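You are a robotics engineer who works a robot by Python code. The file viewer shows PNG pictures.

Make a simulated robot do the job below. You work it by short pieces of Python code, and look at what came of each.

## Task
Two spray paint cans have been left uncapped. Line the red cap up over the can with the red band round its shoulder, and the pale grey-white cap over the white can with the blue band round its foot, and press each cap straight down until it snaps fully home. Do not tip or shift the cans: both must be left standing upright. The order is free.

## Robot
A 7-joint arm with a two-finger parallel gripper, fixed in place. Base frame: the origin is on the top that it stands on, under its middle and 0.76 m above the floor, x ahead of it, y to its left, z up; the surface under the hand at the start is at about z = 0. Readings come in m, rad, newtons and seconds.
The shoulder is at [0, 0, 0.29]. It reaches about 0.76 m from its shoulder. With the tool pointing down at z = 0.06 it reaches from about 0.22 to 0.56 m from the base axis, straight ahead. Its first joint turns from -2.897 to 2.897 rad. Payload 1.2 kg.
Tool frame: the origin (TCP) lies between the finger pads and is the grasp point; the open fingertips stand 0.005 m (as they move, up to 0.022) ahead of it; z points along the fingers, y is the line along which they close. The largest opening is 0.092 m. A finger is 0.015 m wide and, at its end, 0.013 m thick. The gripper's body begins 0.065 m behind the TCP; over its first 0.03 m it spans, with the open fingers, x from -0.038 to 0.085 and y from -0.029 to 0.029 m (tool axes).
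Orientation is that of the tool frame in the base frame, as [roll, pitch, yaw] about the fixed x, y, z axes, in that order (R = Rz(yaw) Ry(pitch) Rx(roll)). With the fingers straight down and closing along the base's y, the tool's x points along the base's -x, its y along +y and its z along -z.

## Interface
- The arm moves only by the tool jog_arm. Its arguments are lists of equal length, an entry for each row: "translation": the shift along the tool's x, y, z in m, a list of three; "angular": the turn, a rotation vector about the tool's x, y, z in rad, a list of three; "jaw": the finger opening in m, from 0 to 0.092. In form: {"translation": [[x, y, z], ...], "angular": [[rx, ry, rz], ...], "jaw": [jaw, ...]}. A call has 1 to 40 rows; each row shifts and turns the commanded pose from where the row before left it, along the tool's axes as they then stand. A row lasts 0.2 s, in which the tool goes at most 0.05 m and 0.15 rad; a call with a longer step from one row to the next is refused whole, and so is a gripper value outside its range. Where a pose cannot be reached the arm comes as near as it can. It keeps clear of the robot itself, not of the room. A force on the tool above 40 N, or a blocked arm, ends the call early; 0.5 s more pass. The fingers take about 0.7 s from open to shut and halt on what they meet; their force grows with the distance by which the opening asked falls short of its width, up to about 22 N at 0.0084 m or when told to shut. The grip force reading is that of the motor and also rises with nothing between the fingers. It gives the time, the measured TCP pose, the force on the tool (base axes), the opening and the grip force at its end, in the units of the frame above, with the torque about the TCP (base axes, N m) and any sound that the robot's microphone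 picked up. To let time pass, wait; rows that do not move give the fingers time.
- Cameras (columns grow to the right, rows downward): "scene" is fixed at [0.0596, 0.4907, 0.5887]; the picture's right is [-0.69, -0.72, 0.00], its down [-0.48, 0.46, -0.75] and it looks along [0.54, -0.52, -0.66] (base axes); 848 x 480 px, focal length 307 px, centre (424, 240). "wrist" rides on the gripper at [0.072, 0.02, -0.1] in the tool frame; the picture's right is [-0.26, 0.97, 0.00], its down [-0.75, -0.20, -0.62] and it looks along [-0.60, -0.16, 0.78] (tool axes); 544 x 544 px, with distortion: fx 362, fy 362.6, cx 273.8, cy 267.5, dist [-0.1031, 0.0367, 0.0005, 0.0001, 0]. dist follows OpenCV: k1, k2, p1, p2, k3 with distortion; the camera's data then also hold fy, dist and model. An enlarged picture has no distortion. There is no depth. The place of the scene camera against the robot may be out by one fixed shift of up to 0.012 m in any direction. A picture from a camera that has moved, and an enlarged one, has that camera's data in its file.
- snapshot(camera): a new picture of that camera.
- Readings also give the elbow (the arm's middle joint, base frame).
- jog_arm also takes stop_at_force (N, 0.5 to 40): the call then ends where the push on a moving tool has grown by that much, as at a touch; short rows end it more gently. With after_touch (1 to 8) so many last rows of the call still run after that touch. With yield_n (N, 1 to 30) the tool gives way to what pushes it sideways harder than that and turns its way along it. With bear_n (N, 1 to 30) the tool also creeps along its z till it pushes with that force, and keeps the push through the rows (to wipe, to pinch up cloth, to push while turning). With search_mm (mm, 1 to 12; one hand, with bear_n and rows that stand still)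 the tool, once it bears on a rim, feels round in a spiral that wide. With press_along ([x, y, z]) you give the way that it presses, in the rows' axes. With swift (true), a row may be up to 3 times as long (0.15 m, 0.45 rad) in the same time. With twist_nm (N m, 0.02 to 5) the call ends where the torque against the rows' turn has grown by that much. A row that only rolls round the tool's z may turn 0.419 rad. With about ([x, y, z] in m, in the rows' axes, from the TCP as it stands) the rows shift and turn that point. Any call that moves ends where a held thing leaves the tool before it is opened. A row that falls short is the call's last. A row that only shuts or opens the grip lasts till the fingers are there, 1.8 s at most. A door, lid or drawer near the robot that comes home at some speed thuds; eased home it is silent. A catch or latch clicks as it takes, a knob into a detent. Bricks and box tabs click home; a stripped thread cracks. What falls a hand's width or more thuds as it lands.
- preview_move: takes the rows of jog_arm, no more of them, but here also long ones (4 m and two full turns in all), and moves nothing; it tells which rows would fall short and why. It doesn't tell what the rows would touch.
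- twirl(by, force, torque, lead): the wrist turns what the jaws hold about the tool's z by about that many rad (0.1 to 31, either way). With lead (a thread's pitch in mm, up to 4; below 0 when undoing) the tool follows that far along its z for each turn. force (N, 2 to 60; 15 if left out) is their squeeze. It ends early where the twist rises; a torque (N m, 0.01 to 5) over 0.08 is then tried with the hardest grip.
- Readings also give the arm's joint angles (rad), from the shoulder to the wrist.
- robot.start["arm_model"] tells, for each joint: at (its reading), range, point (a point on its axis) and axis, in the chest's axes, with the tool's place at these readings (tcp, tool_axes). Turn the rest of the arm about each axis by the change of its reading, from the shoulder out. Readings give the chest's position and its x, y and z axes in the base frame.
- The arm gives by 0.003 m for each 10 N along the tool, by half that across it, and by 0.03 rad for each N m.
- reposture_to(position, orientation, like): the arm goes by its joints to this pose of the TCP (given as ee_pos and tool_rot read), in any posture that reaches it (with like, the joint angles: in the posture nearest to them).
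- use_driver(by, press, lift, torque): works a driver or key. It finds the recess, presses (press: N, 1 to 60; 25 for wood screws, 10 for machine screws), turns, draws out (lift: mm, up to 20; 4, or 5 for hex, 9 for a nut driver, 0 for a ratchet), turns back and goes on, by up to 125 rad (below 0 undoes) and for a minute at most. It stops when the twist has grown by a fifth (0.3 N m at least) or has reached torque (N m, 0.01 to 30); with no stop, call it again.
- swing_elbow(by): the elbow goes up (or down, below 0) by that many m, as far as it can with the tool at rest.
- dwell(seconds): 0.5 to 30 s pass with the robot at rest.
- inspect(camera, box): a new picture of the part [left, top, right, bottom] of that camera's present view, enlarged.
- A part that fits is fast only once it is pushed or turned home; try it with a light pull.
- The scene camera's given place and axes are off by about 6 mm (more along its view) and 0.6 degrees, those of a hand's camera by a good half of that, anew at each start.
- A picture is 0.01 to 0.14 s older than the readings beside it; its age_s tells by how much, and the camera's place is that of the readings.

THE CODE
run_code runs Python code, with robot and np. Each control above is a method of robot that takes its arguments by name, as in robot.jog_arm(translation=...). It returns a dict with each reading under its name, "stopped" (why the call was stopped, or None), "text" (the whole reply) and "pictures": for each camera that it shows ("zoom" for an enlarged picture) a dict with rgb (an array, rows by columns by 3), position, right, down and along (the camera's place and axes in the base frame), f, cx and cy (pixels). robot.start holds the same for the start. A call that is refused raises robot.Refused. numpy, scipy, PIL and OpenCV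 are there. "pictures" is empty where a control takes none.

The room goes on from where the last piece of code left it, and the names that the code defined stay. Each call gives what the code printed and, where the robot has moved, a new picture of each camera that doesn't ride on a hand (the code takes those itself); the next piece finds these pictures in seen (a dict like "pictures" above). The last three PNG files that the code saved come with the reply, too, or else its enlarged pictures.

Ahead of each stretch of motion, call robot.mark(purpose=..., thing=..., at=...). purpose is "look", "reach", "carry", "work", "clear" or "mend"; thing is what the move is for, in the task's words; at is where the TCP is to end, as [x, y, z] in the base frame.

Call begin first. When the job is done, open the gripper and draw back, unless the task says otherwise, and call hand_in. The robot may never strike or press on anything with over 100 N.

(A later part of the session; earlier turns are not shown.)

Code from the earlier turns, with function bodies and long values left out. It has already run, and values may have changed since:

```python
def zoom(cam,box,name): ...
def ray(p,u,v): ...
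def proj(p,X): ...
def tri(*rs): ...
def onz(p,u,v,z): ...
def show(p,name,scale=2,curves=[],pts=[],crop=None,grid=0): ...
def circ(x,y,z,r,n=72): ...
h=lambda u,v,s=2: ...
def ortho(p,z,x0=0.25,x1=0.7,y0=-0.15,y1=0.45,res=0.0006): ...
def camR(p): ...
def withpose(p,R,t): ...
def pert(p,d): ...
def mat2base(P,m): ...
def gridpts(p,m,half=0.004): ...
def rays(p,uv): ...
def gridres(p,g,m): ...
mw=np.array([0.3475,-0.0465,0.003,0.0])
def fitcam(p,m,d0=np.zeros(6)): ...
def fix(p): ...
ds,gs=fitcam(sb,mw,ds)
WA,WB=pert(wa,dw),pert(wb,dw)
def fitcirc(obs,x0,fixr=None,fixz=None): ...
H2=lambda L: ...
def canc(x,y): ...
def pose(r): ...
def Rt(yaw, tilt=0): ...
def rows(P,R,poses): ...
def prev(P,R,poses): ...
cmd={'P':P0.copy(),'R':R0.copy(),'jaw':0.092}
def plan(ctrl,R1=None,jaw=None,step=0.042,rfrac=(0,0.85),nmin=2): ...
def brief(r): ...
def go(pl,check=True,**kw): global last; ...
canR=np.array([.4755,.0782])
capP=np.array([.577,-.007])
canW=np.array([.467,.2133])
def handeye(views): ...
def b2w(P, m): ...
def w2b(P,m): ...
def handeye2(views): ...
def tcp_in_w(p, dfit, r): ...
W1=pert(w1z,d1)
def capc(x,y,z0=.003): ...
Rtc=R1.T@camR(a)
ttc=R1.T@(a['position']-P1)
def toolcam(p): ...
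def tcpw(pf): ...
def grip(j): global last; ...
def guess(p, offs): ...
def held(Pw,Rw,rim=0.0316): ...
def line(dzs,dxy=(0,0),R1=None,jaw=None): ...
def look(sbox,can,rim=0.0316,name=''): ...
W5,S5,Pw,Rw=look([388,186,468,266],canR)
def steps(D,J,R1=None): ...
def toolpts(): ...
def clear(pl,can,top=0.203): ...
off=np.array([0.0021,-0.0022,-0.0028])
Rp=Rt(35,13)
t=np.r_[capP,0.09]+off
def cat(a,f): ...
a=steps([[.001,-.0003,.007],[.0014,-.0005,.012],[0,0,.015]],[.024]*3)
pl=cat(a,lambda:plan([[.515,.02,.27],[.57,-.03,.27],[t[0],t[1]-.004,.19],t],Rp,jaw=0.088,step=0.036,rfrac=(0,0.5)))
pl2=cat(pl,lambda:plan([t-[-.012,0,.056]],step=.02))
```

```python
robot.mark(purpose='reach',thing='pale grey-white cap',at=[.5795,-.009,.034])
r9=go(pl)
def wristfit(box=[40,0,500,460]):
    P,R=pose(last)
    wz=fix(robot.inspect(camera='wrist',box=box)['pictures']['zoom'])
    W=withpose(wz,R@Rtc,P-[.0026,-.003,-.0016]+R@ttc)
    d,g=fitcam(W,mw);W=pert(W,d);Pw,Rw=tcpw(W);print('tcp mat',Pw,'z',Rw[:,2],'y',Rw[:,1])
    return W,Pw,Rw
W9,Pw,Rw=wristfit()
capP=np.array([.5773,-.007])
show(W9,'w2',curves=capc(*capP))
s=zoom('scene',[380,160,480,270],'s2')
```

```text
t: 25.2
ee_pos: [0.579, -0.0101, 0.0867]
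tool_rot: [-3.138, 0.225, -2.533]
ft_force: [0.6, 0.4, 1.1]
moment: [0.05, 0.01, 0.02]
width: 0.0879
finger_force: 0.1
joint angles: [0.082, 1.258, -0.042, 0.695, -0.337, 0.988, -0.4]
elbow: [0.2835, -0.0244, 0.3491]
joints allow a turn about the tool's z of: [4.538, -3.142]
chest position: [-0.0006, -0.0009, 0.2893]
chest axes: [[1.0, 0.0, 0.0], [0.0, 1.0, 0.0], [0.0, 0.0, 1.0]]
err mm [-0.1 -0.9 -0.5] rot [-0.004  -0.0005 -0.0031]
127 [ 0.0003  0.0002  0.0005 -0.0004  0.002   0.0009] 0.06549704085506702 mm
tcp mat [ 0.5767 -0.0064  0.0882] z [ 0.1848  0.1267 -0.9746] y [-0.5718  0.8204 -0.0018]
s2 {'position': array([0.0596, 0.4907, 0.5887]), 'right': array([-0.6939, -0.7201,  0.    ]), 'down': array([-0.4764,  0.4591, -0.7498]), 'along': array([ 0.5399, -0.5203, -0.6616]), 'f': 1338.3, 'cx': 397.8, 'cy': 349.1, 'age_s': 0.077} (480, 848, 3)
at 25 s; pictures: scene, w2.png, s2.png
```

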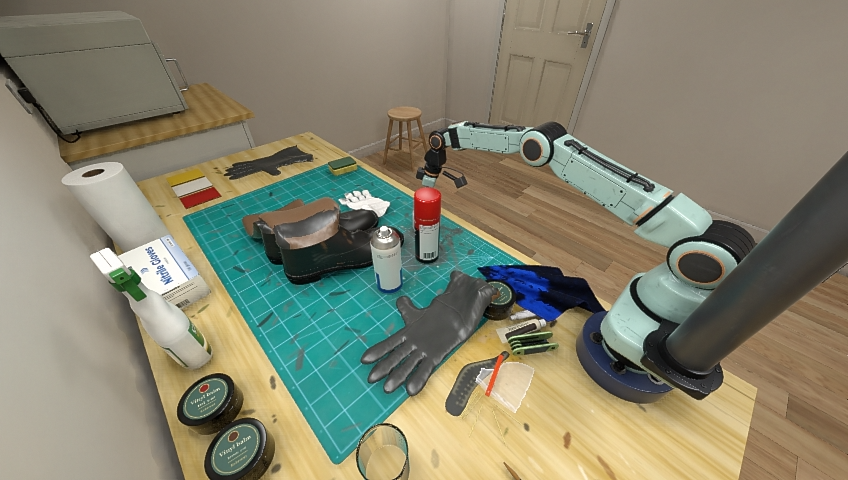

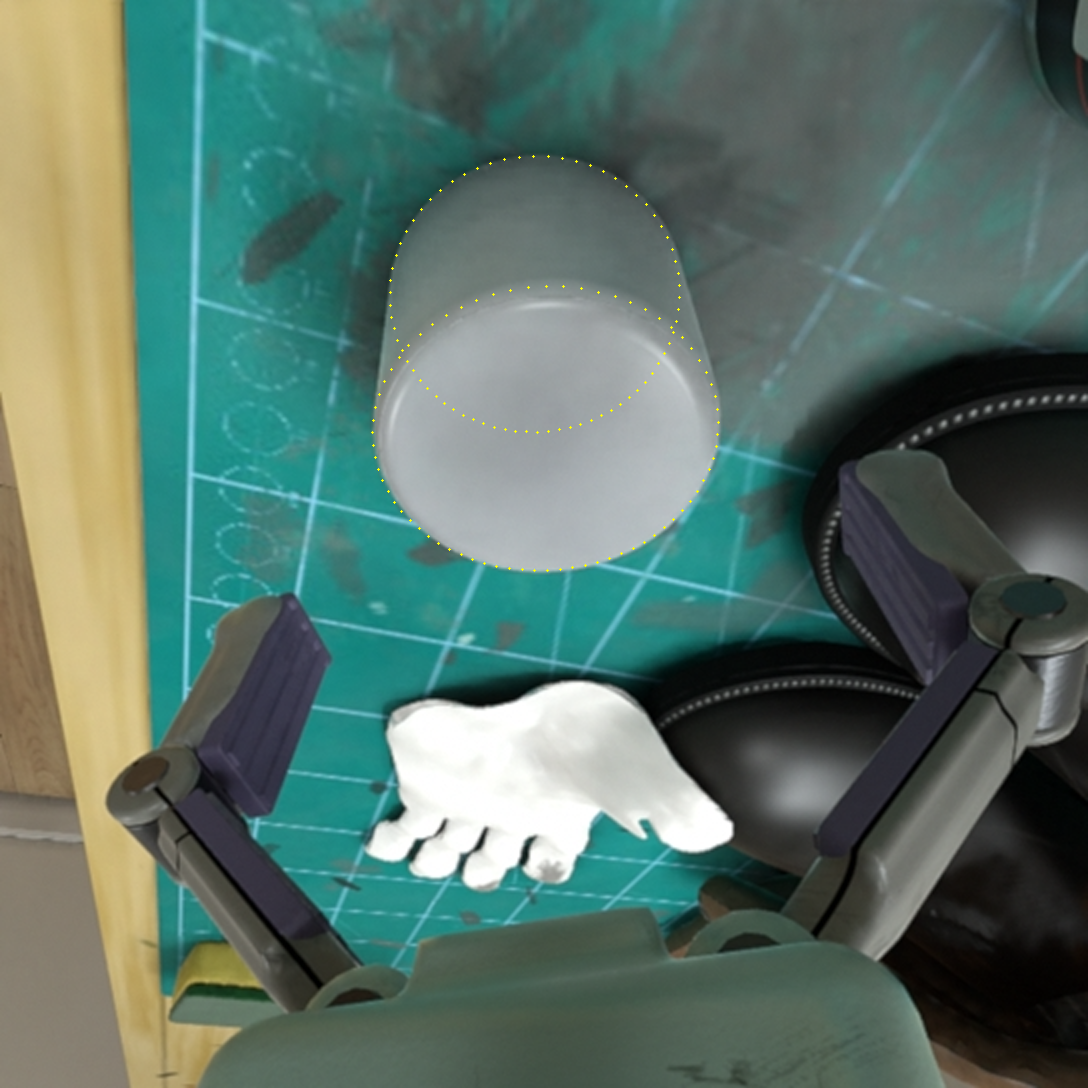

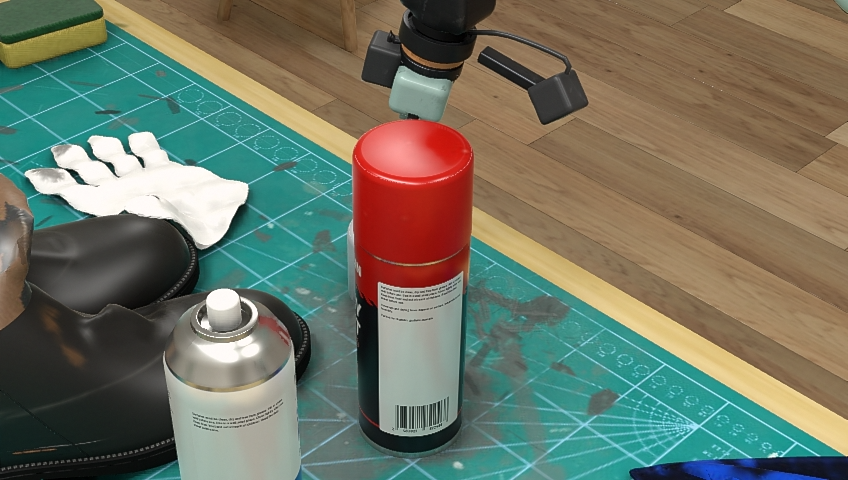

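```python
t=cmd['P']+np.r_[capP-Pw[:2],0.036-Pw[2]]
robot.mark(purpose='reach',thing='pale grey-white cap',at=t.tolist())
go(plan([t+[0,0,.03],t],jaw=0.082,step=0.022))
W10,Pw,Rw=wristfit()
assert last['stopped'] is None and np.hypot(*(Pw[:2]-capP))<0.002
r10=grip(0.045)
W11,Pw,Rw=wristfit()
show(W11,'w2',curves=capc(*capP))
```

```text
t: 26.5
ee_pos: [0.5802, -0.0103, 0.0374]
tool_rot: [-3.138, 0.225, -2.533]
ft_force: [-0.1, 0.6, -0.6]
moment: [-0.04, -0.03, 0.04]
width: 0.0816
finger_force: 0.2
joint angles: [0.082, 1.379, -0.047, 0.632, -0.318, 0.93, -0.421]
elbow: [0.289, -0.028, 0.3157]
joints allow a turn about the tool's z of: [4.363, -2.967]
chest position: [-0.0006, -0.0009, 0.2893]
chest axes: [[1.0, 0.0, 0.0], [0.0, 1.0, 0.0], [0.0, 0.0, 1.0]]
err mm [ 0.5255 -0.4815  2.4103] rot [-0.004  -0.0005 -0.0031]
59 [-0.0001 -0.0005  0.0002  0.0003  0.0027  0.0007] 0.061333271916375054 mm
tcp mat [ 0.5774 -0.0071  0.0385] z [ 0.1839  0.1269 -0.9747] y [-0.5725  0.8199 -0.0013]
t: 27.3
ee_pos: [0.5803, -0.0103, 0.0373]
tool_rot: [-3.138, 0.225, -2.533]
ft_force: [-0.3, 1.1, 0.8]
mean force: [-0.13, -0.02, 0.36]
moment: [-0.02, 0.01, -0.02]
width: 0.0649
finger_force: 22.1
joint angles: [0.082, 1.379, -0.047, 0.634, -0.318, 0.929, -0.421]
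elbow: [0.289, -0.028, 0.3157]
joints allow a turn about the tool's z of: [4.363, -2.967]
chest position: [-0.0006, -0.0009, 0.2893]
chest axes: [[1.0, 0.0, 0.0], [0.0, 1.0, 0.0], [0.0, 0.0, 1.0]]
69 [ 0.     -0.0006  0.0003 -0.0003  0.002   0.0001] 0.035508801899841735 mm
tcp mat [ 0.5775 -0.007   0.0383] z [ 0.1848  0.1263 -0.9746] y [-0.5723  0.8201 -0.0023]
at 27 s; pictures: scene, w2.png
```

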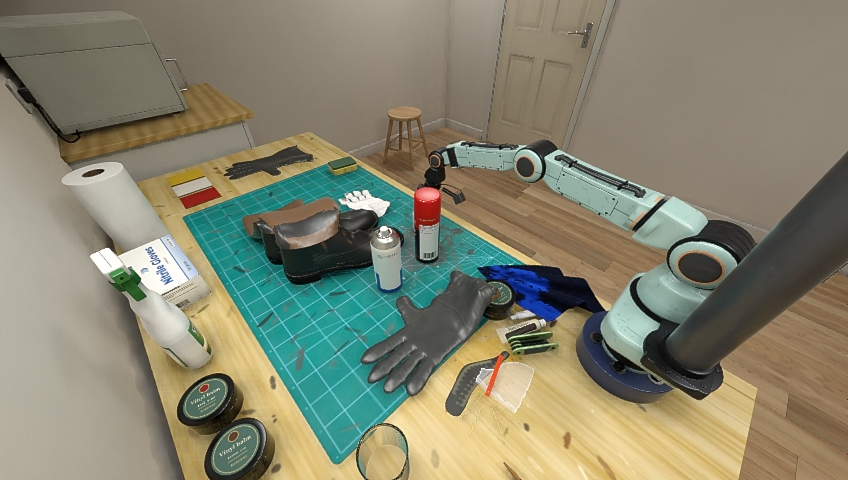

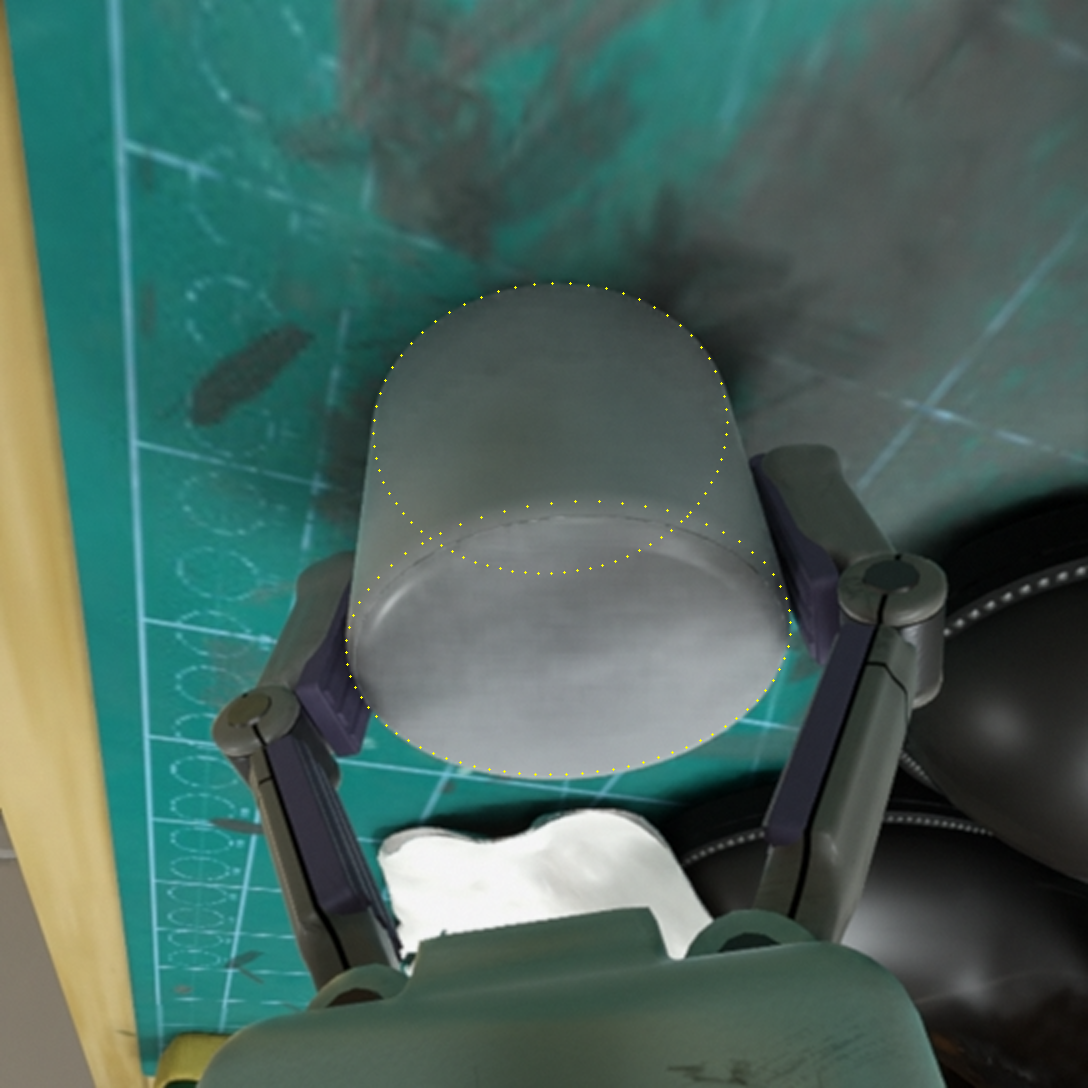

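```python
capT=[(c-Pw)@Rw for c in capc(*capP)];rimT=(np.r_[capP,.003]-Pw)@Rw;upT=np.array([0,0,1.])@Rw
def heldP(Pw,Rw): return [Pw+c@Rw.T for c in capT]
off=np.array([0.0023,-0.0022,-0.0033])
t=np.r_[canW,0.226]+off
pl=plan([[.58,-.012,.24],[.555,-.02,.335],[.50,.13,.30],[*t[:2],.285],t],step=0.04)
Q=np.array([p for p,_ in pl['poses']])-off
def capclear(can,top): return np.hypot(np.maximum(np.hypot(*(Q[:,:2]-can).T)-.066,0),np.maximum(Q[:,2]-.0353-top,0))
print(np.c_[Q,clear(pl,canR),capclear(canR,.203),capclear(canW,.181)])
assert capclear(canR,.203).min()>0.025 and capclear(canW,.181).min()>0.008 and clear(pl,canR).min()>0.02
robot.mark(purpose='carry',thing='pale grey-white cap',at=t.tolist())
r11=go(pl)
W12,Pw,Rw=wristfit();print('rim',Pw+Rw@rimT,'up',Rw@upT)
show(W12,'w2',curves=heldP(Pw,Rw)+canc(*canW)[:2])
s12=fix(zoom('scene',[343,194,423,274],'s2'));show(pert(s12,ds),'s2',curves=heldP(Pw,Rw)+canc(*canW))
```

```text
[[ 0.5774 -0.0078  0.0509  0.0331  0.0673  0.1811]
 [ 0.5771 -0.008   0.076   0.033   0.0672  0.1812]
 [ 0.5758 -0.0081  0.1138  0.0321  0.0663  0.1807]
 [ 0.5734 -0.007   0.1514  0.0296  0.0638  0.1787]
 [ 0.5692 -0.0036  0.1888  0.0288  0.0584  0.1738]
 [ 0.5624  0.0044  0.225   0.0255  0.048   0.1639]
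 [ 0.552   0.0201  0.2575  0.0467  0.0357  0.1508]
 [ 0.5379  0.0456  0.2811  0.07    0.043   0.1329]
 [ 0.5223  0.0778  0.2926  0.0815  0.0543  0.1108]
 [ 0.5072  0.1122  0.2942  0.0852  0.0559  0.0888]
 [ 0.4929  0.1467  0.2884  0.0782  0.0503  0.0723]
 [ 0.4799  0.1795  0.2754  0.0687  0.0513  0.0591]
 [ 0.4708  0.2034  0.2559  0.0612  0.0618  0.0396]
 [ 0.4674  0.2122  0.2367  0.0556  0.0683  0.0204]
 [ 0.467   0.2133  0.226   0.0525  0.0694  0.0097]]
t: 31.0
ee_pos: [0.4678, 0.2107, 0.2236]
tool_rot: [-3.138, 0.225, -2.533]
ft_force: [-0.6, -0.5, -0.3]
moment: [-0.04, -0.03, 0.01]
width: 0.0649
finger_force: 21.6
joint angles: [-0.412, 0.705, -0.035, 1.264, -0.122, 0.949, -0.115]
elbow: [0.1913, 0.0815, 0.4922]
joints allow a turn about the tool's z of: [4.189, -3.665]
chest position: [-0.0006, -0.0009, 0.2893]
chest axes: [[1.0, 0.0, 0.0], [0.0, 1.0, 0.0], [0.0, 0.0, 1.0]]
err mm [-1.5 -0.4  0.9] rot [-0.004  -0.0005 -0.0031]
251 [-0.0008  0.0008  0.0005 -0.0001  0.0029  0.0012] 0.014994845187243921 mm
tcp mat [0.4662 0.2136 0.2255] z [ 0.1841  0.1275 -0.9746] y [-0.5723  0.8201 -0.0008]
rim [0.4659 0.2137 0.1902] up [ 0.0007 -0.0012  1.    ]
s2 {'position': array([0.0596, 0.4907, 0.5887]), 'right': array([-0.6939, -0.7201,  0.    ]), 'down': array([-0.4764,  0.4591, -0.7498]), 'along': array([ 0.5399, -0.5203, -0.6616]), 'f': 1840.2, 'cx': 670.0, 'cy': 276.0, 'age_s': 0.086} (480, 848, 3)
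at 31 s; pictures: scene, w2.png, s2.png
```

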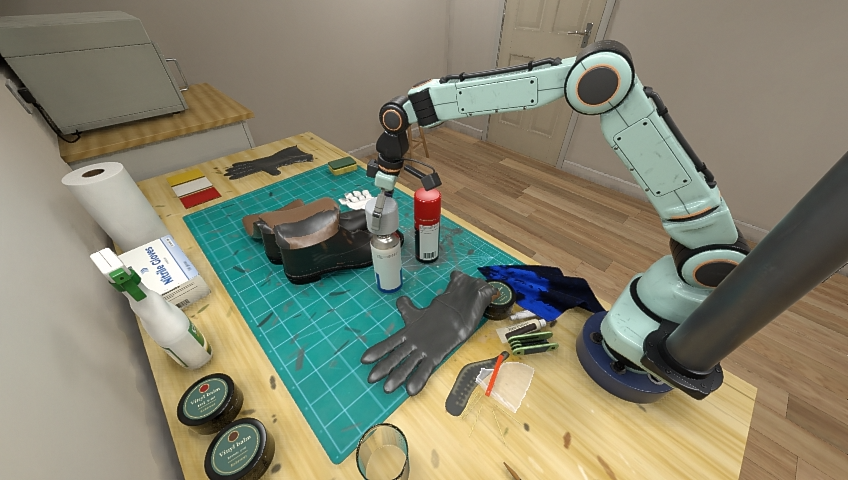

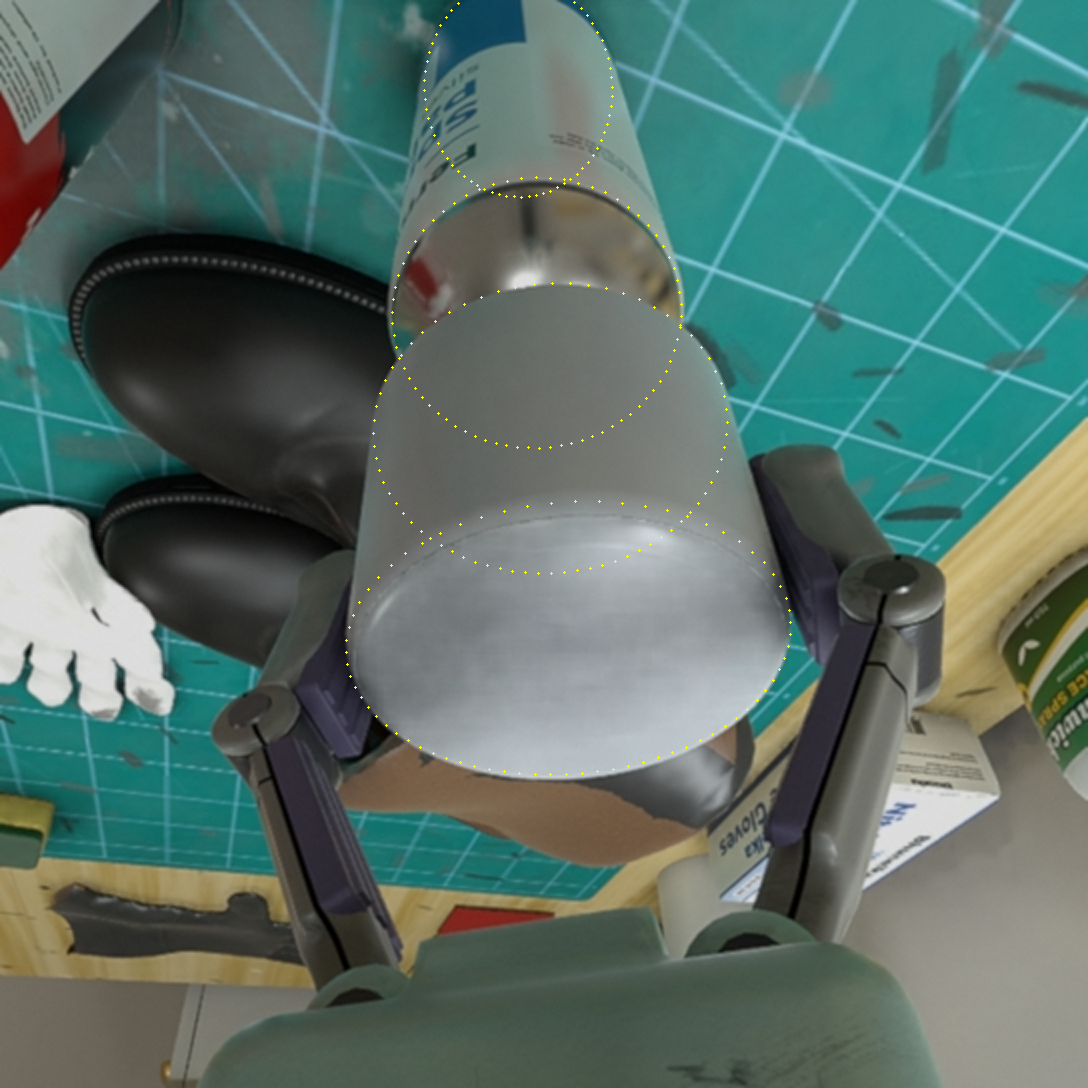

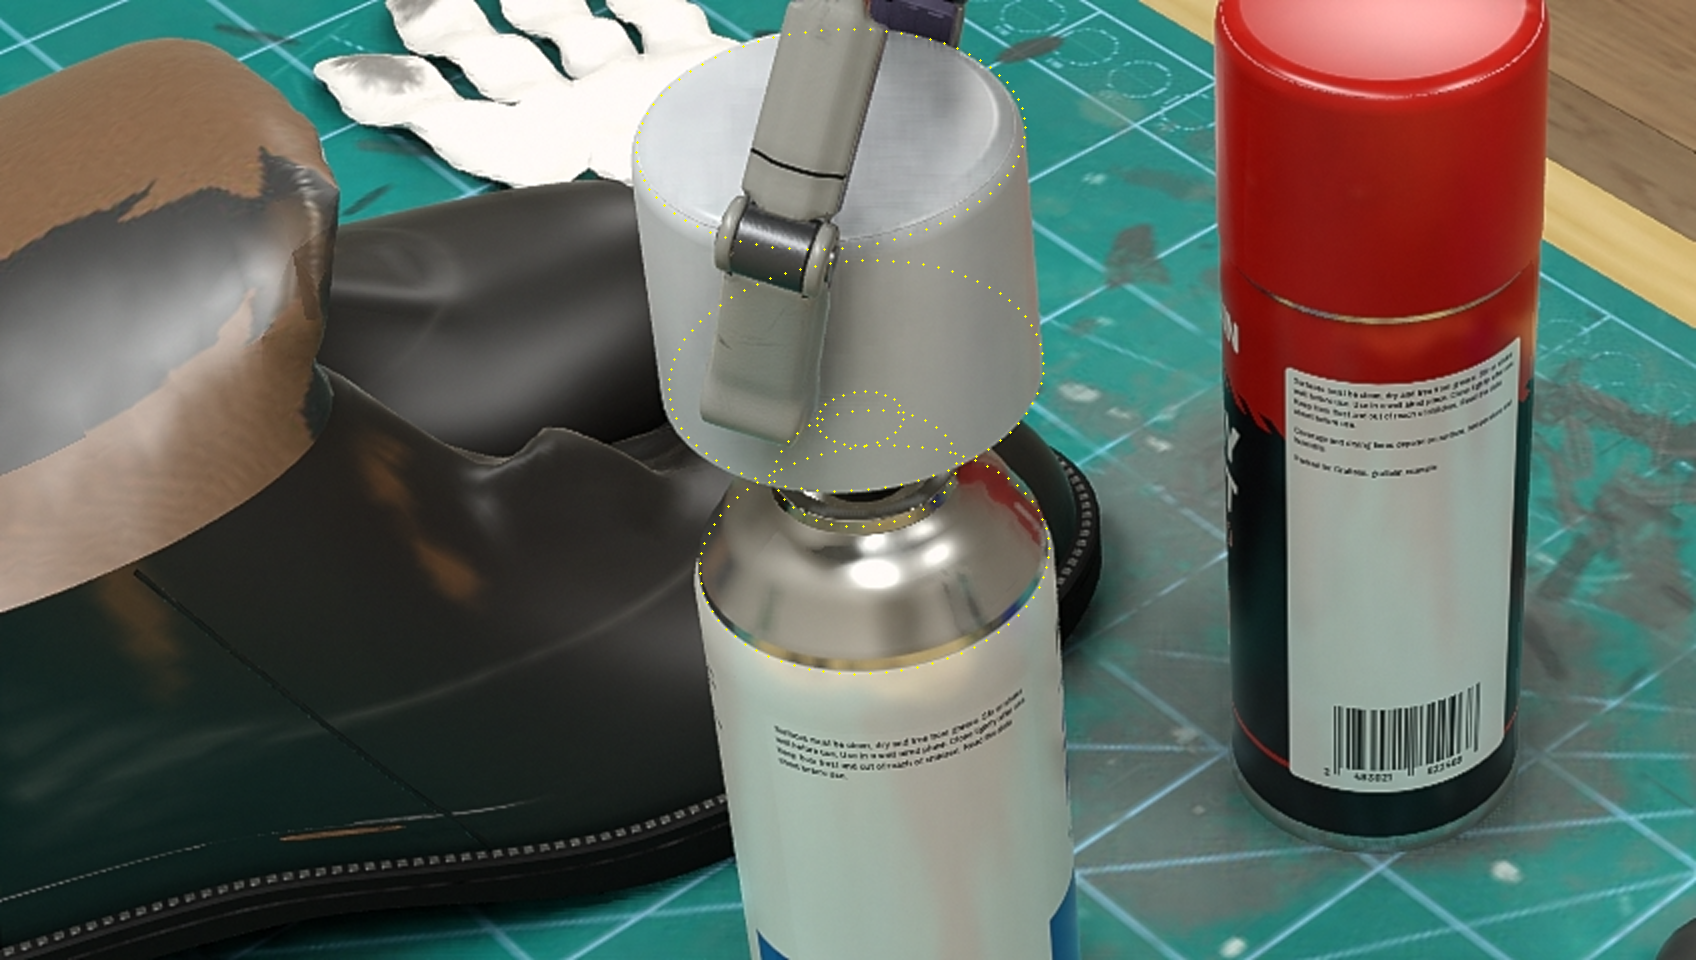

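```python
zoff=cmd['P'][2]-Pw[2]
pl=line([-.005]*7+[-.002]*7,dxy=(0.0007,-0.0003))
robot.mark(purpose='carry',thing='pale grey-white cap',at=(cmd['P']+[.0007,-.0003,-.039]).tolist())
r12=go(pl,stop_at_force=4)
W13,Pw,Rw=wristfit();print('rim',Pw+Rw@rimT,'up',Rw@upT,zoff)
show(W13,'w2',curves=heldP(Pw,Rw)+canc(*canW)[:2])
s13=fix(zoom('scene',[345,211,425,291],'s2'));show(pert(s13,ds),'s2',curves=canc(*canW)[:1])
```

```text
t: 33.8
ee_pos: [0.4714, 0.2098, 0.1859]
tool_rot: [-3.138, 0.223, -2.533]
ft_force: [-0.1, -0.5, 1.4]
moment: [-0.02, 0.07, -0.02]
width: 0.0649
finger_force: 21.8
joint angles: [-0.415, 0.761, -0.042, 1.309, -0.115, 0.85, -0.126]
elbow: [0.2009, 0.0889, 0.4767]
joints allow a turn about the tool's z of: [4.014, -3.665]
chest position: [-0.0006, -0.0009, 0.2893]
chest axes: [[1.0, 0.0, 0.0], [0.0, 1.0, 0.0], [0.0, 0.0, 1.0]]
stopped in row 12: the force on the tool changed by as much as was asked; the commanded pose now lies on the row's line, as far along as the tool got
err mm [ 1.4 -1.  12.2] rot [-0.0051  0.0012 -0.0031]
216 [ 0.0004 -0.001  -0.0001 -0.0005  0.0029  0.0012] 0.017862929659467897 mm
tcp mat [0.4679 0.2133 0.1869] z [ 0.1829  0.1265 -0.975 ] y [-0.5722  0.8201 -0.001 ]
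rim [0.4676 0.2133 0.1516] up [ 0.002  -0.0002  1.    ] -0.0028198311819850885
s2 {'position': array([0.0596, 0.4907, 0.5887]), 'right': array([-0.6939, -0.7201,  0.    ]), 'down': array([-0.4764,  0.4591, -0.7498]), 'along': array([ 0.5399, -0.5203, -0.6616]), 'f': 1840.2, 'cx': 658.0, 'cy': 174.0, 'age_s': 0.13} (480, 848, 3)
at 34 s; pictures: scene, w2.png, s2.png
```

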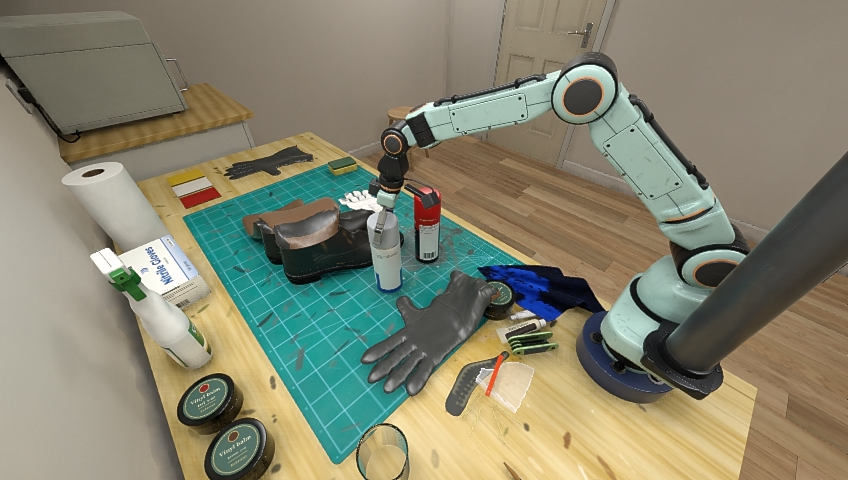

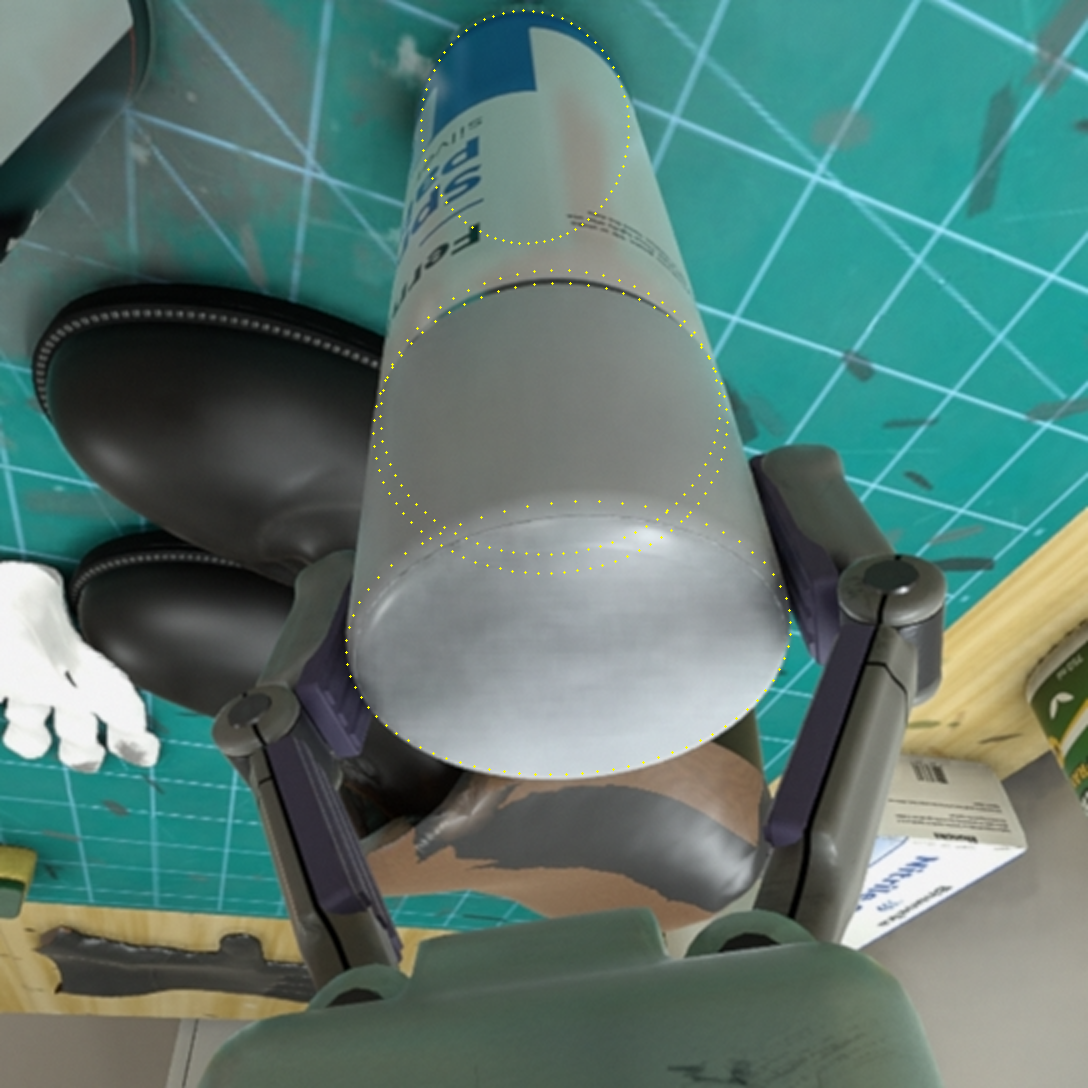

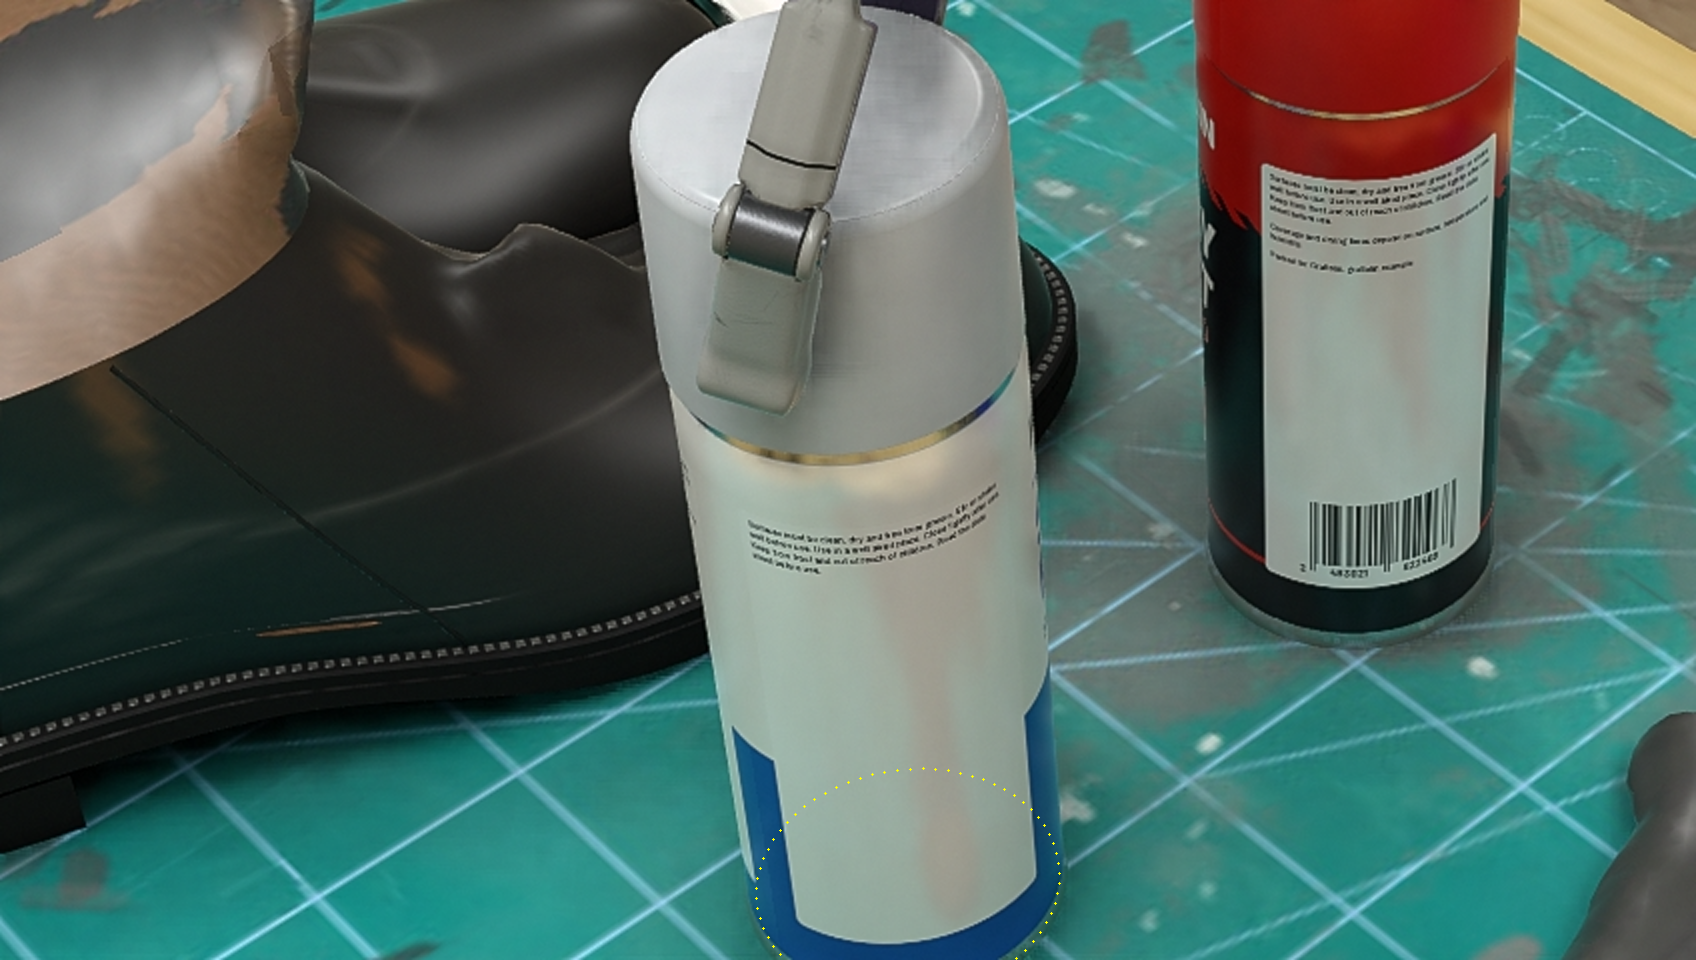

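```python
cmd['P']=np.r_[cmd['P'][:2],Pw[2]-0.0035]
pl=steps([[-.00018,-.00007,-.0015]]*5+[[0,0,-.001]]*5+[[0,0,0]]*2,[cmd['jaw']]*12)
robot.mark(purpose='work',thing='pale grey-white cap',at=(cmd['P']-[0,0,.004]).tolist())
r13=go(pl,stop_at_force=30)
W14,Pw,Rw=wristfit();print('rim',Pw+Rw@rimT,'up',Rw@upT)
show(W14,'w2',curves=heldP(Pw,Rw)+canc(*canW)[:1])
s14=fix(zoom('scene',[345,211,425,291],'s2'));show(pert(s14,ds),'s2',curves=canc(*canW)[:1])
```

```text
t: 36.4
ee_pos: [0.4713, 0.2098, 0.1798]
tool_rot: [-3.138, 0.232, -2.534]
ft_force: [-2.1, -0.9, 14.6]
mean force: [-1.18, -1.75, 15.71]
moment: [0.02, 0.02, -0.03]
width: 0.0649
finger_force: 22.3
joint angles: [-0.417, 0.763, -0.044, 1.328, -0.113, 0.819, -0.127]
elbow: [0.207, 0.0872, 0.4774]
joints allow a turn about the tool's z of: [4.014, -3.665]
chest position: [-0.0007, -0.0009, 0.2893]
chest axes: [[1.0, 0.0, 0.0003], [0.0, 1.0, 0.0001], [-0.0003, -0.0001, 1.0]]
heard: snap
err mm [ 2.2    -0.65    8.9009] rot [ 0.0001 -0.0062 -0.0041]
199 [ 0.0006 -0.0004 -0.0007 -0.0021  0.0018  0.0006] 0.018215214622974152 mm
tcp mat [0.4678 0.2133 0.1818] z [ 0.1921  0.1307 -0.9726] y [-0.5709  0.821  -0.0025]
rim [0.4679 0.2135 0.1465] up [-0.0073 -0.0048  1.    ]
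s2 {'position': array([0.0596, 0.4907, 0.5887]), 'right': array([-0.6939, -0.7201,  0.    ]), 'down': array([-0.4764,  0.4591, -0.7498]), 'along': array([ 0.5399, -0.5203, -0.6616]), 'f': 1840.2, 'cx': 658.0, 'cy': 174.0, 'age_s': 0.085} (480, 848, 3)
at 36 s; pictures: scene, w2.png, s2.png
```

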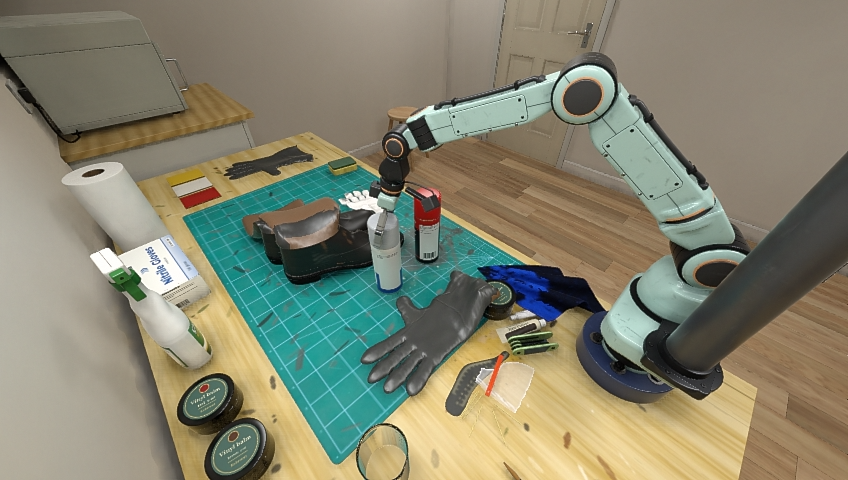

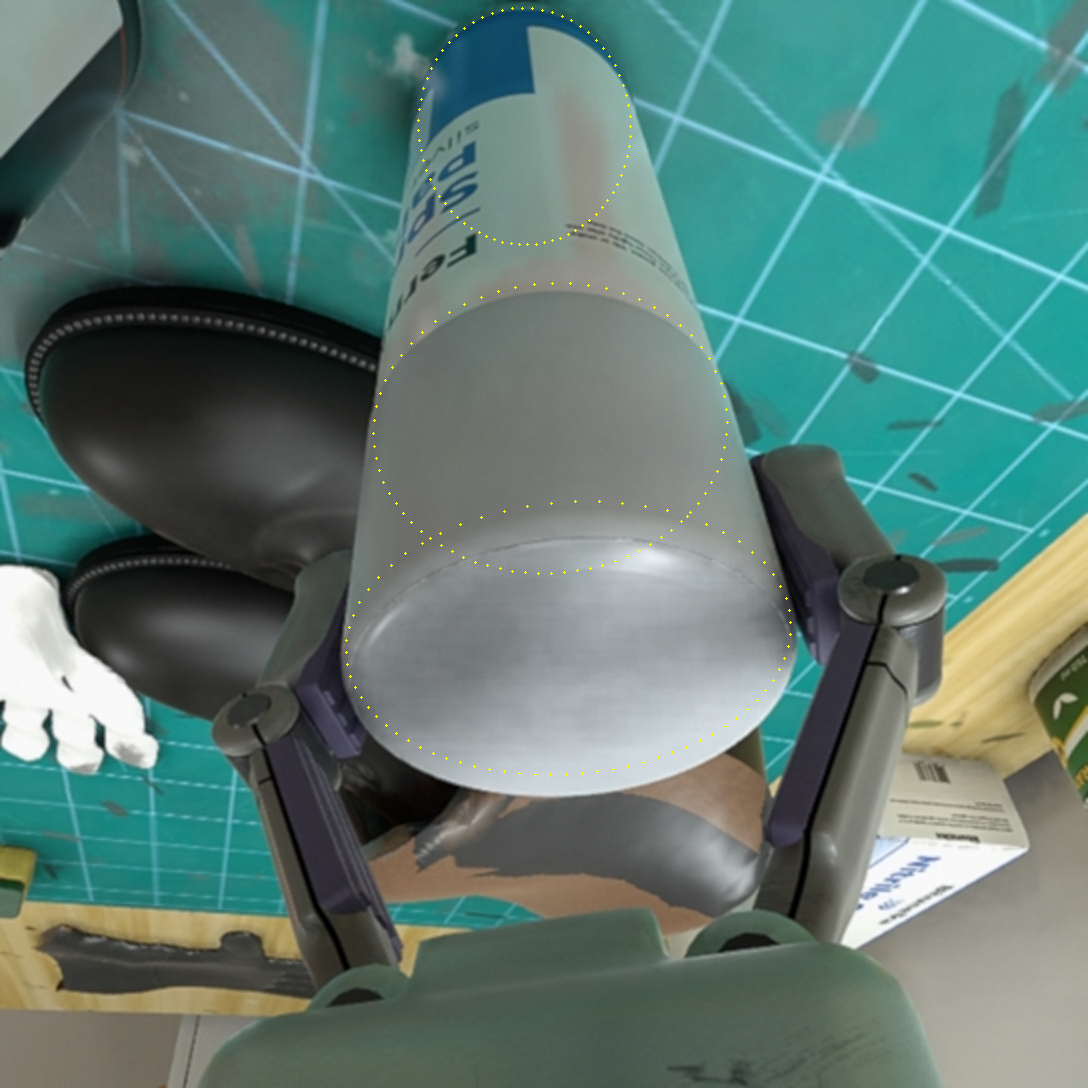

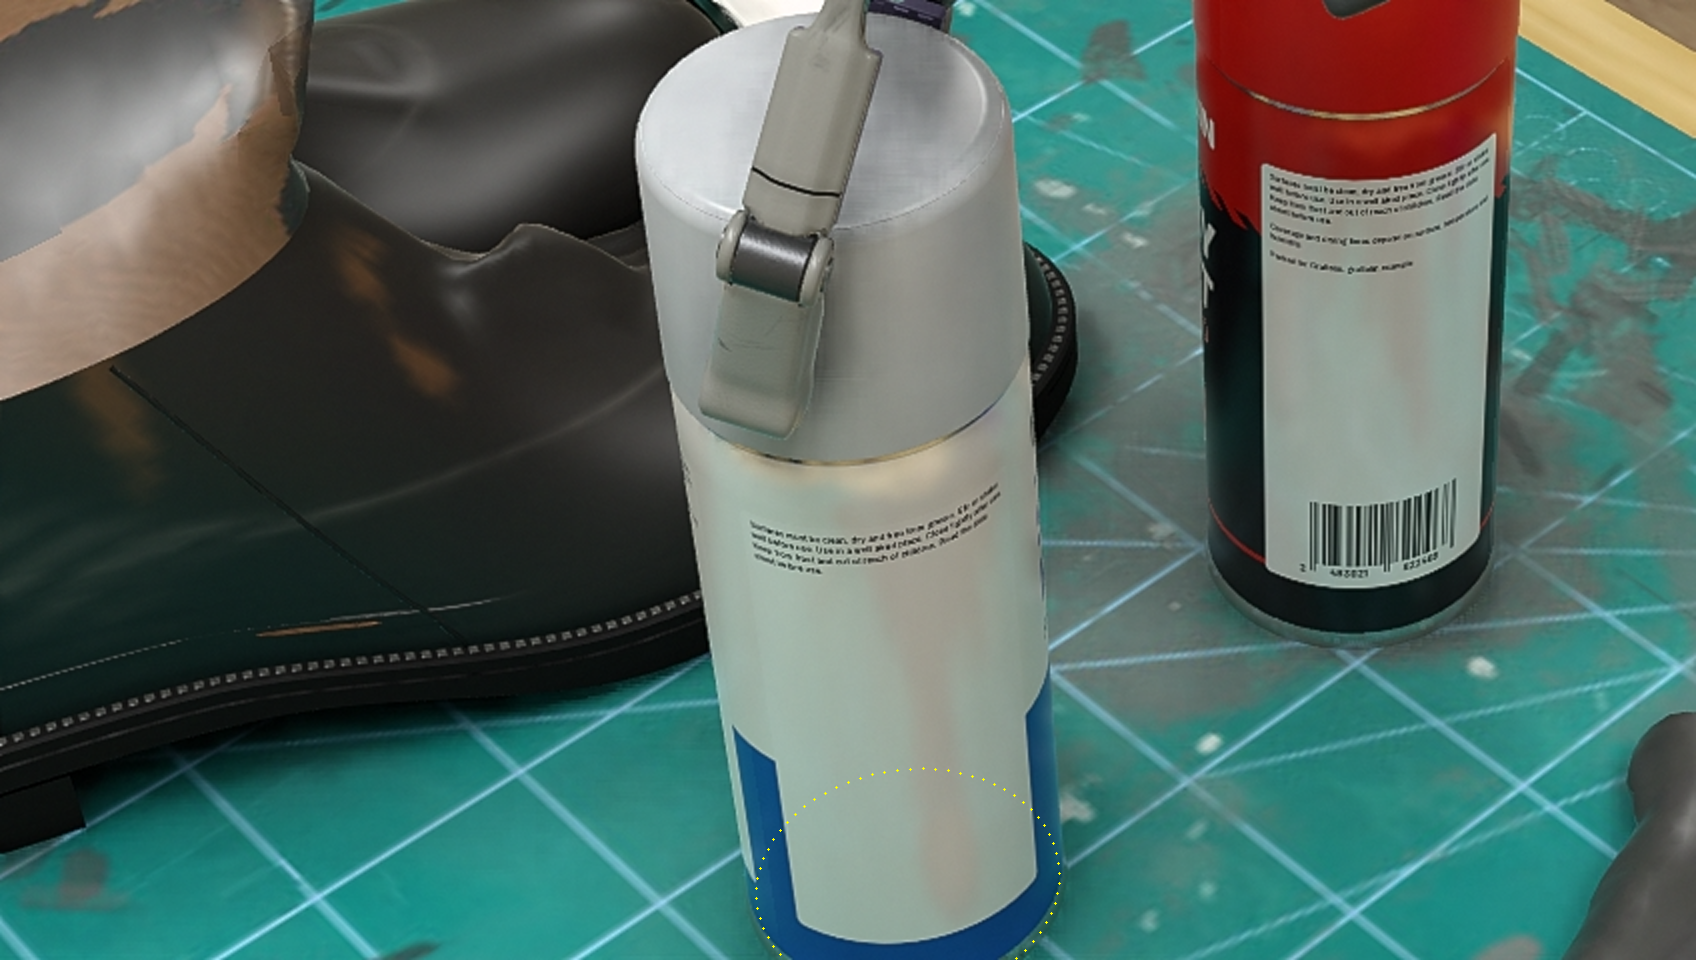

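```python
pl=steps([[.0002,.0001,.003],[.0002,0,.0022],[.0001,0,.0016],[0,0,.001],[0,0,.0005]]+[[0,0,0]]*3,[cmd['jaw']]*8)
robot.mark(purpose='work',thing='pale grey-white cap',at=pl['poses'][-1][0].tolist())
r14=go(pl)
W15,Pw,Rw=wristfit()
s15=fix(zoom('scene',[345,211,425,291],'s2'));show(pert(s15,ds),'s2',curves=canc(*canW)[:1])
```

```text
t: 38.0
ee_pos: [0.4713, 0.2098, 0.18]
tool_rot: [-3.139, 0.23, -2.533]
ft_force: [-0.4, -0.7, 0.8]
mean force: [0.54, -0.15, 0.66]
moment: [0.01, -0.12, 0.01]
width: 0.0649
finger_force: 21.6
joint angles: [-0.417, 0.764, -0.044, 1.323, -0.113, 0.827, -0.127]
elbow: [0.2036, 0.0882, 0.4776]
joints allow a turn about the tool's z of: [4.014, -3.665]
chest position: [-0.0006, -0.0009, 0.2893]
chest axes: [[1.0, 0.0, 0.0], [0.0, 1.0, 0.0], [0.0, 0.0, 1.0]]
err mm [ 1.7    -0.75    0.8009] rot [-0.0003 -0.004  -0.0029]
203 [ 0.0008 -0.0001 -0.0006  0.0003  0.0004 -0.0005] 0.017846788367359423 mm
tcp mat [0.4679 0.2134 0.1819] z [ 0.1882  0.1281 -0.9737] y [-0.5717  0.8204 -0.0026]
s2 {'position': array([0.0596, 0.4907, 0.5887]), 'right': array([-0.6939, -0.7201,  0.    ]), 'down': array([-0.4764,  0.4591, -0.7498]), 'along': array([ 0.5399, -0.5203, -0.6616]), 'f': 1840.2, 'cx': 658.0, 'cy': 174.0, 'age_s': 0.081} (480, 848, 3)
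at 38 s; pictures: scene, s2.png
```

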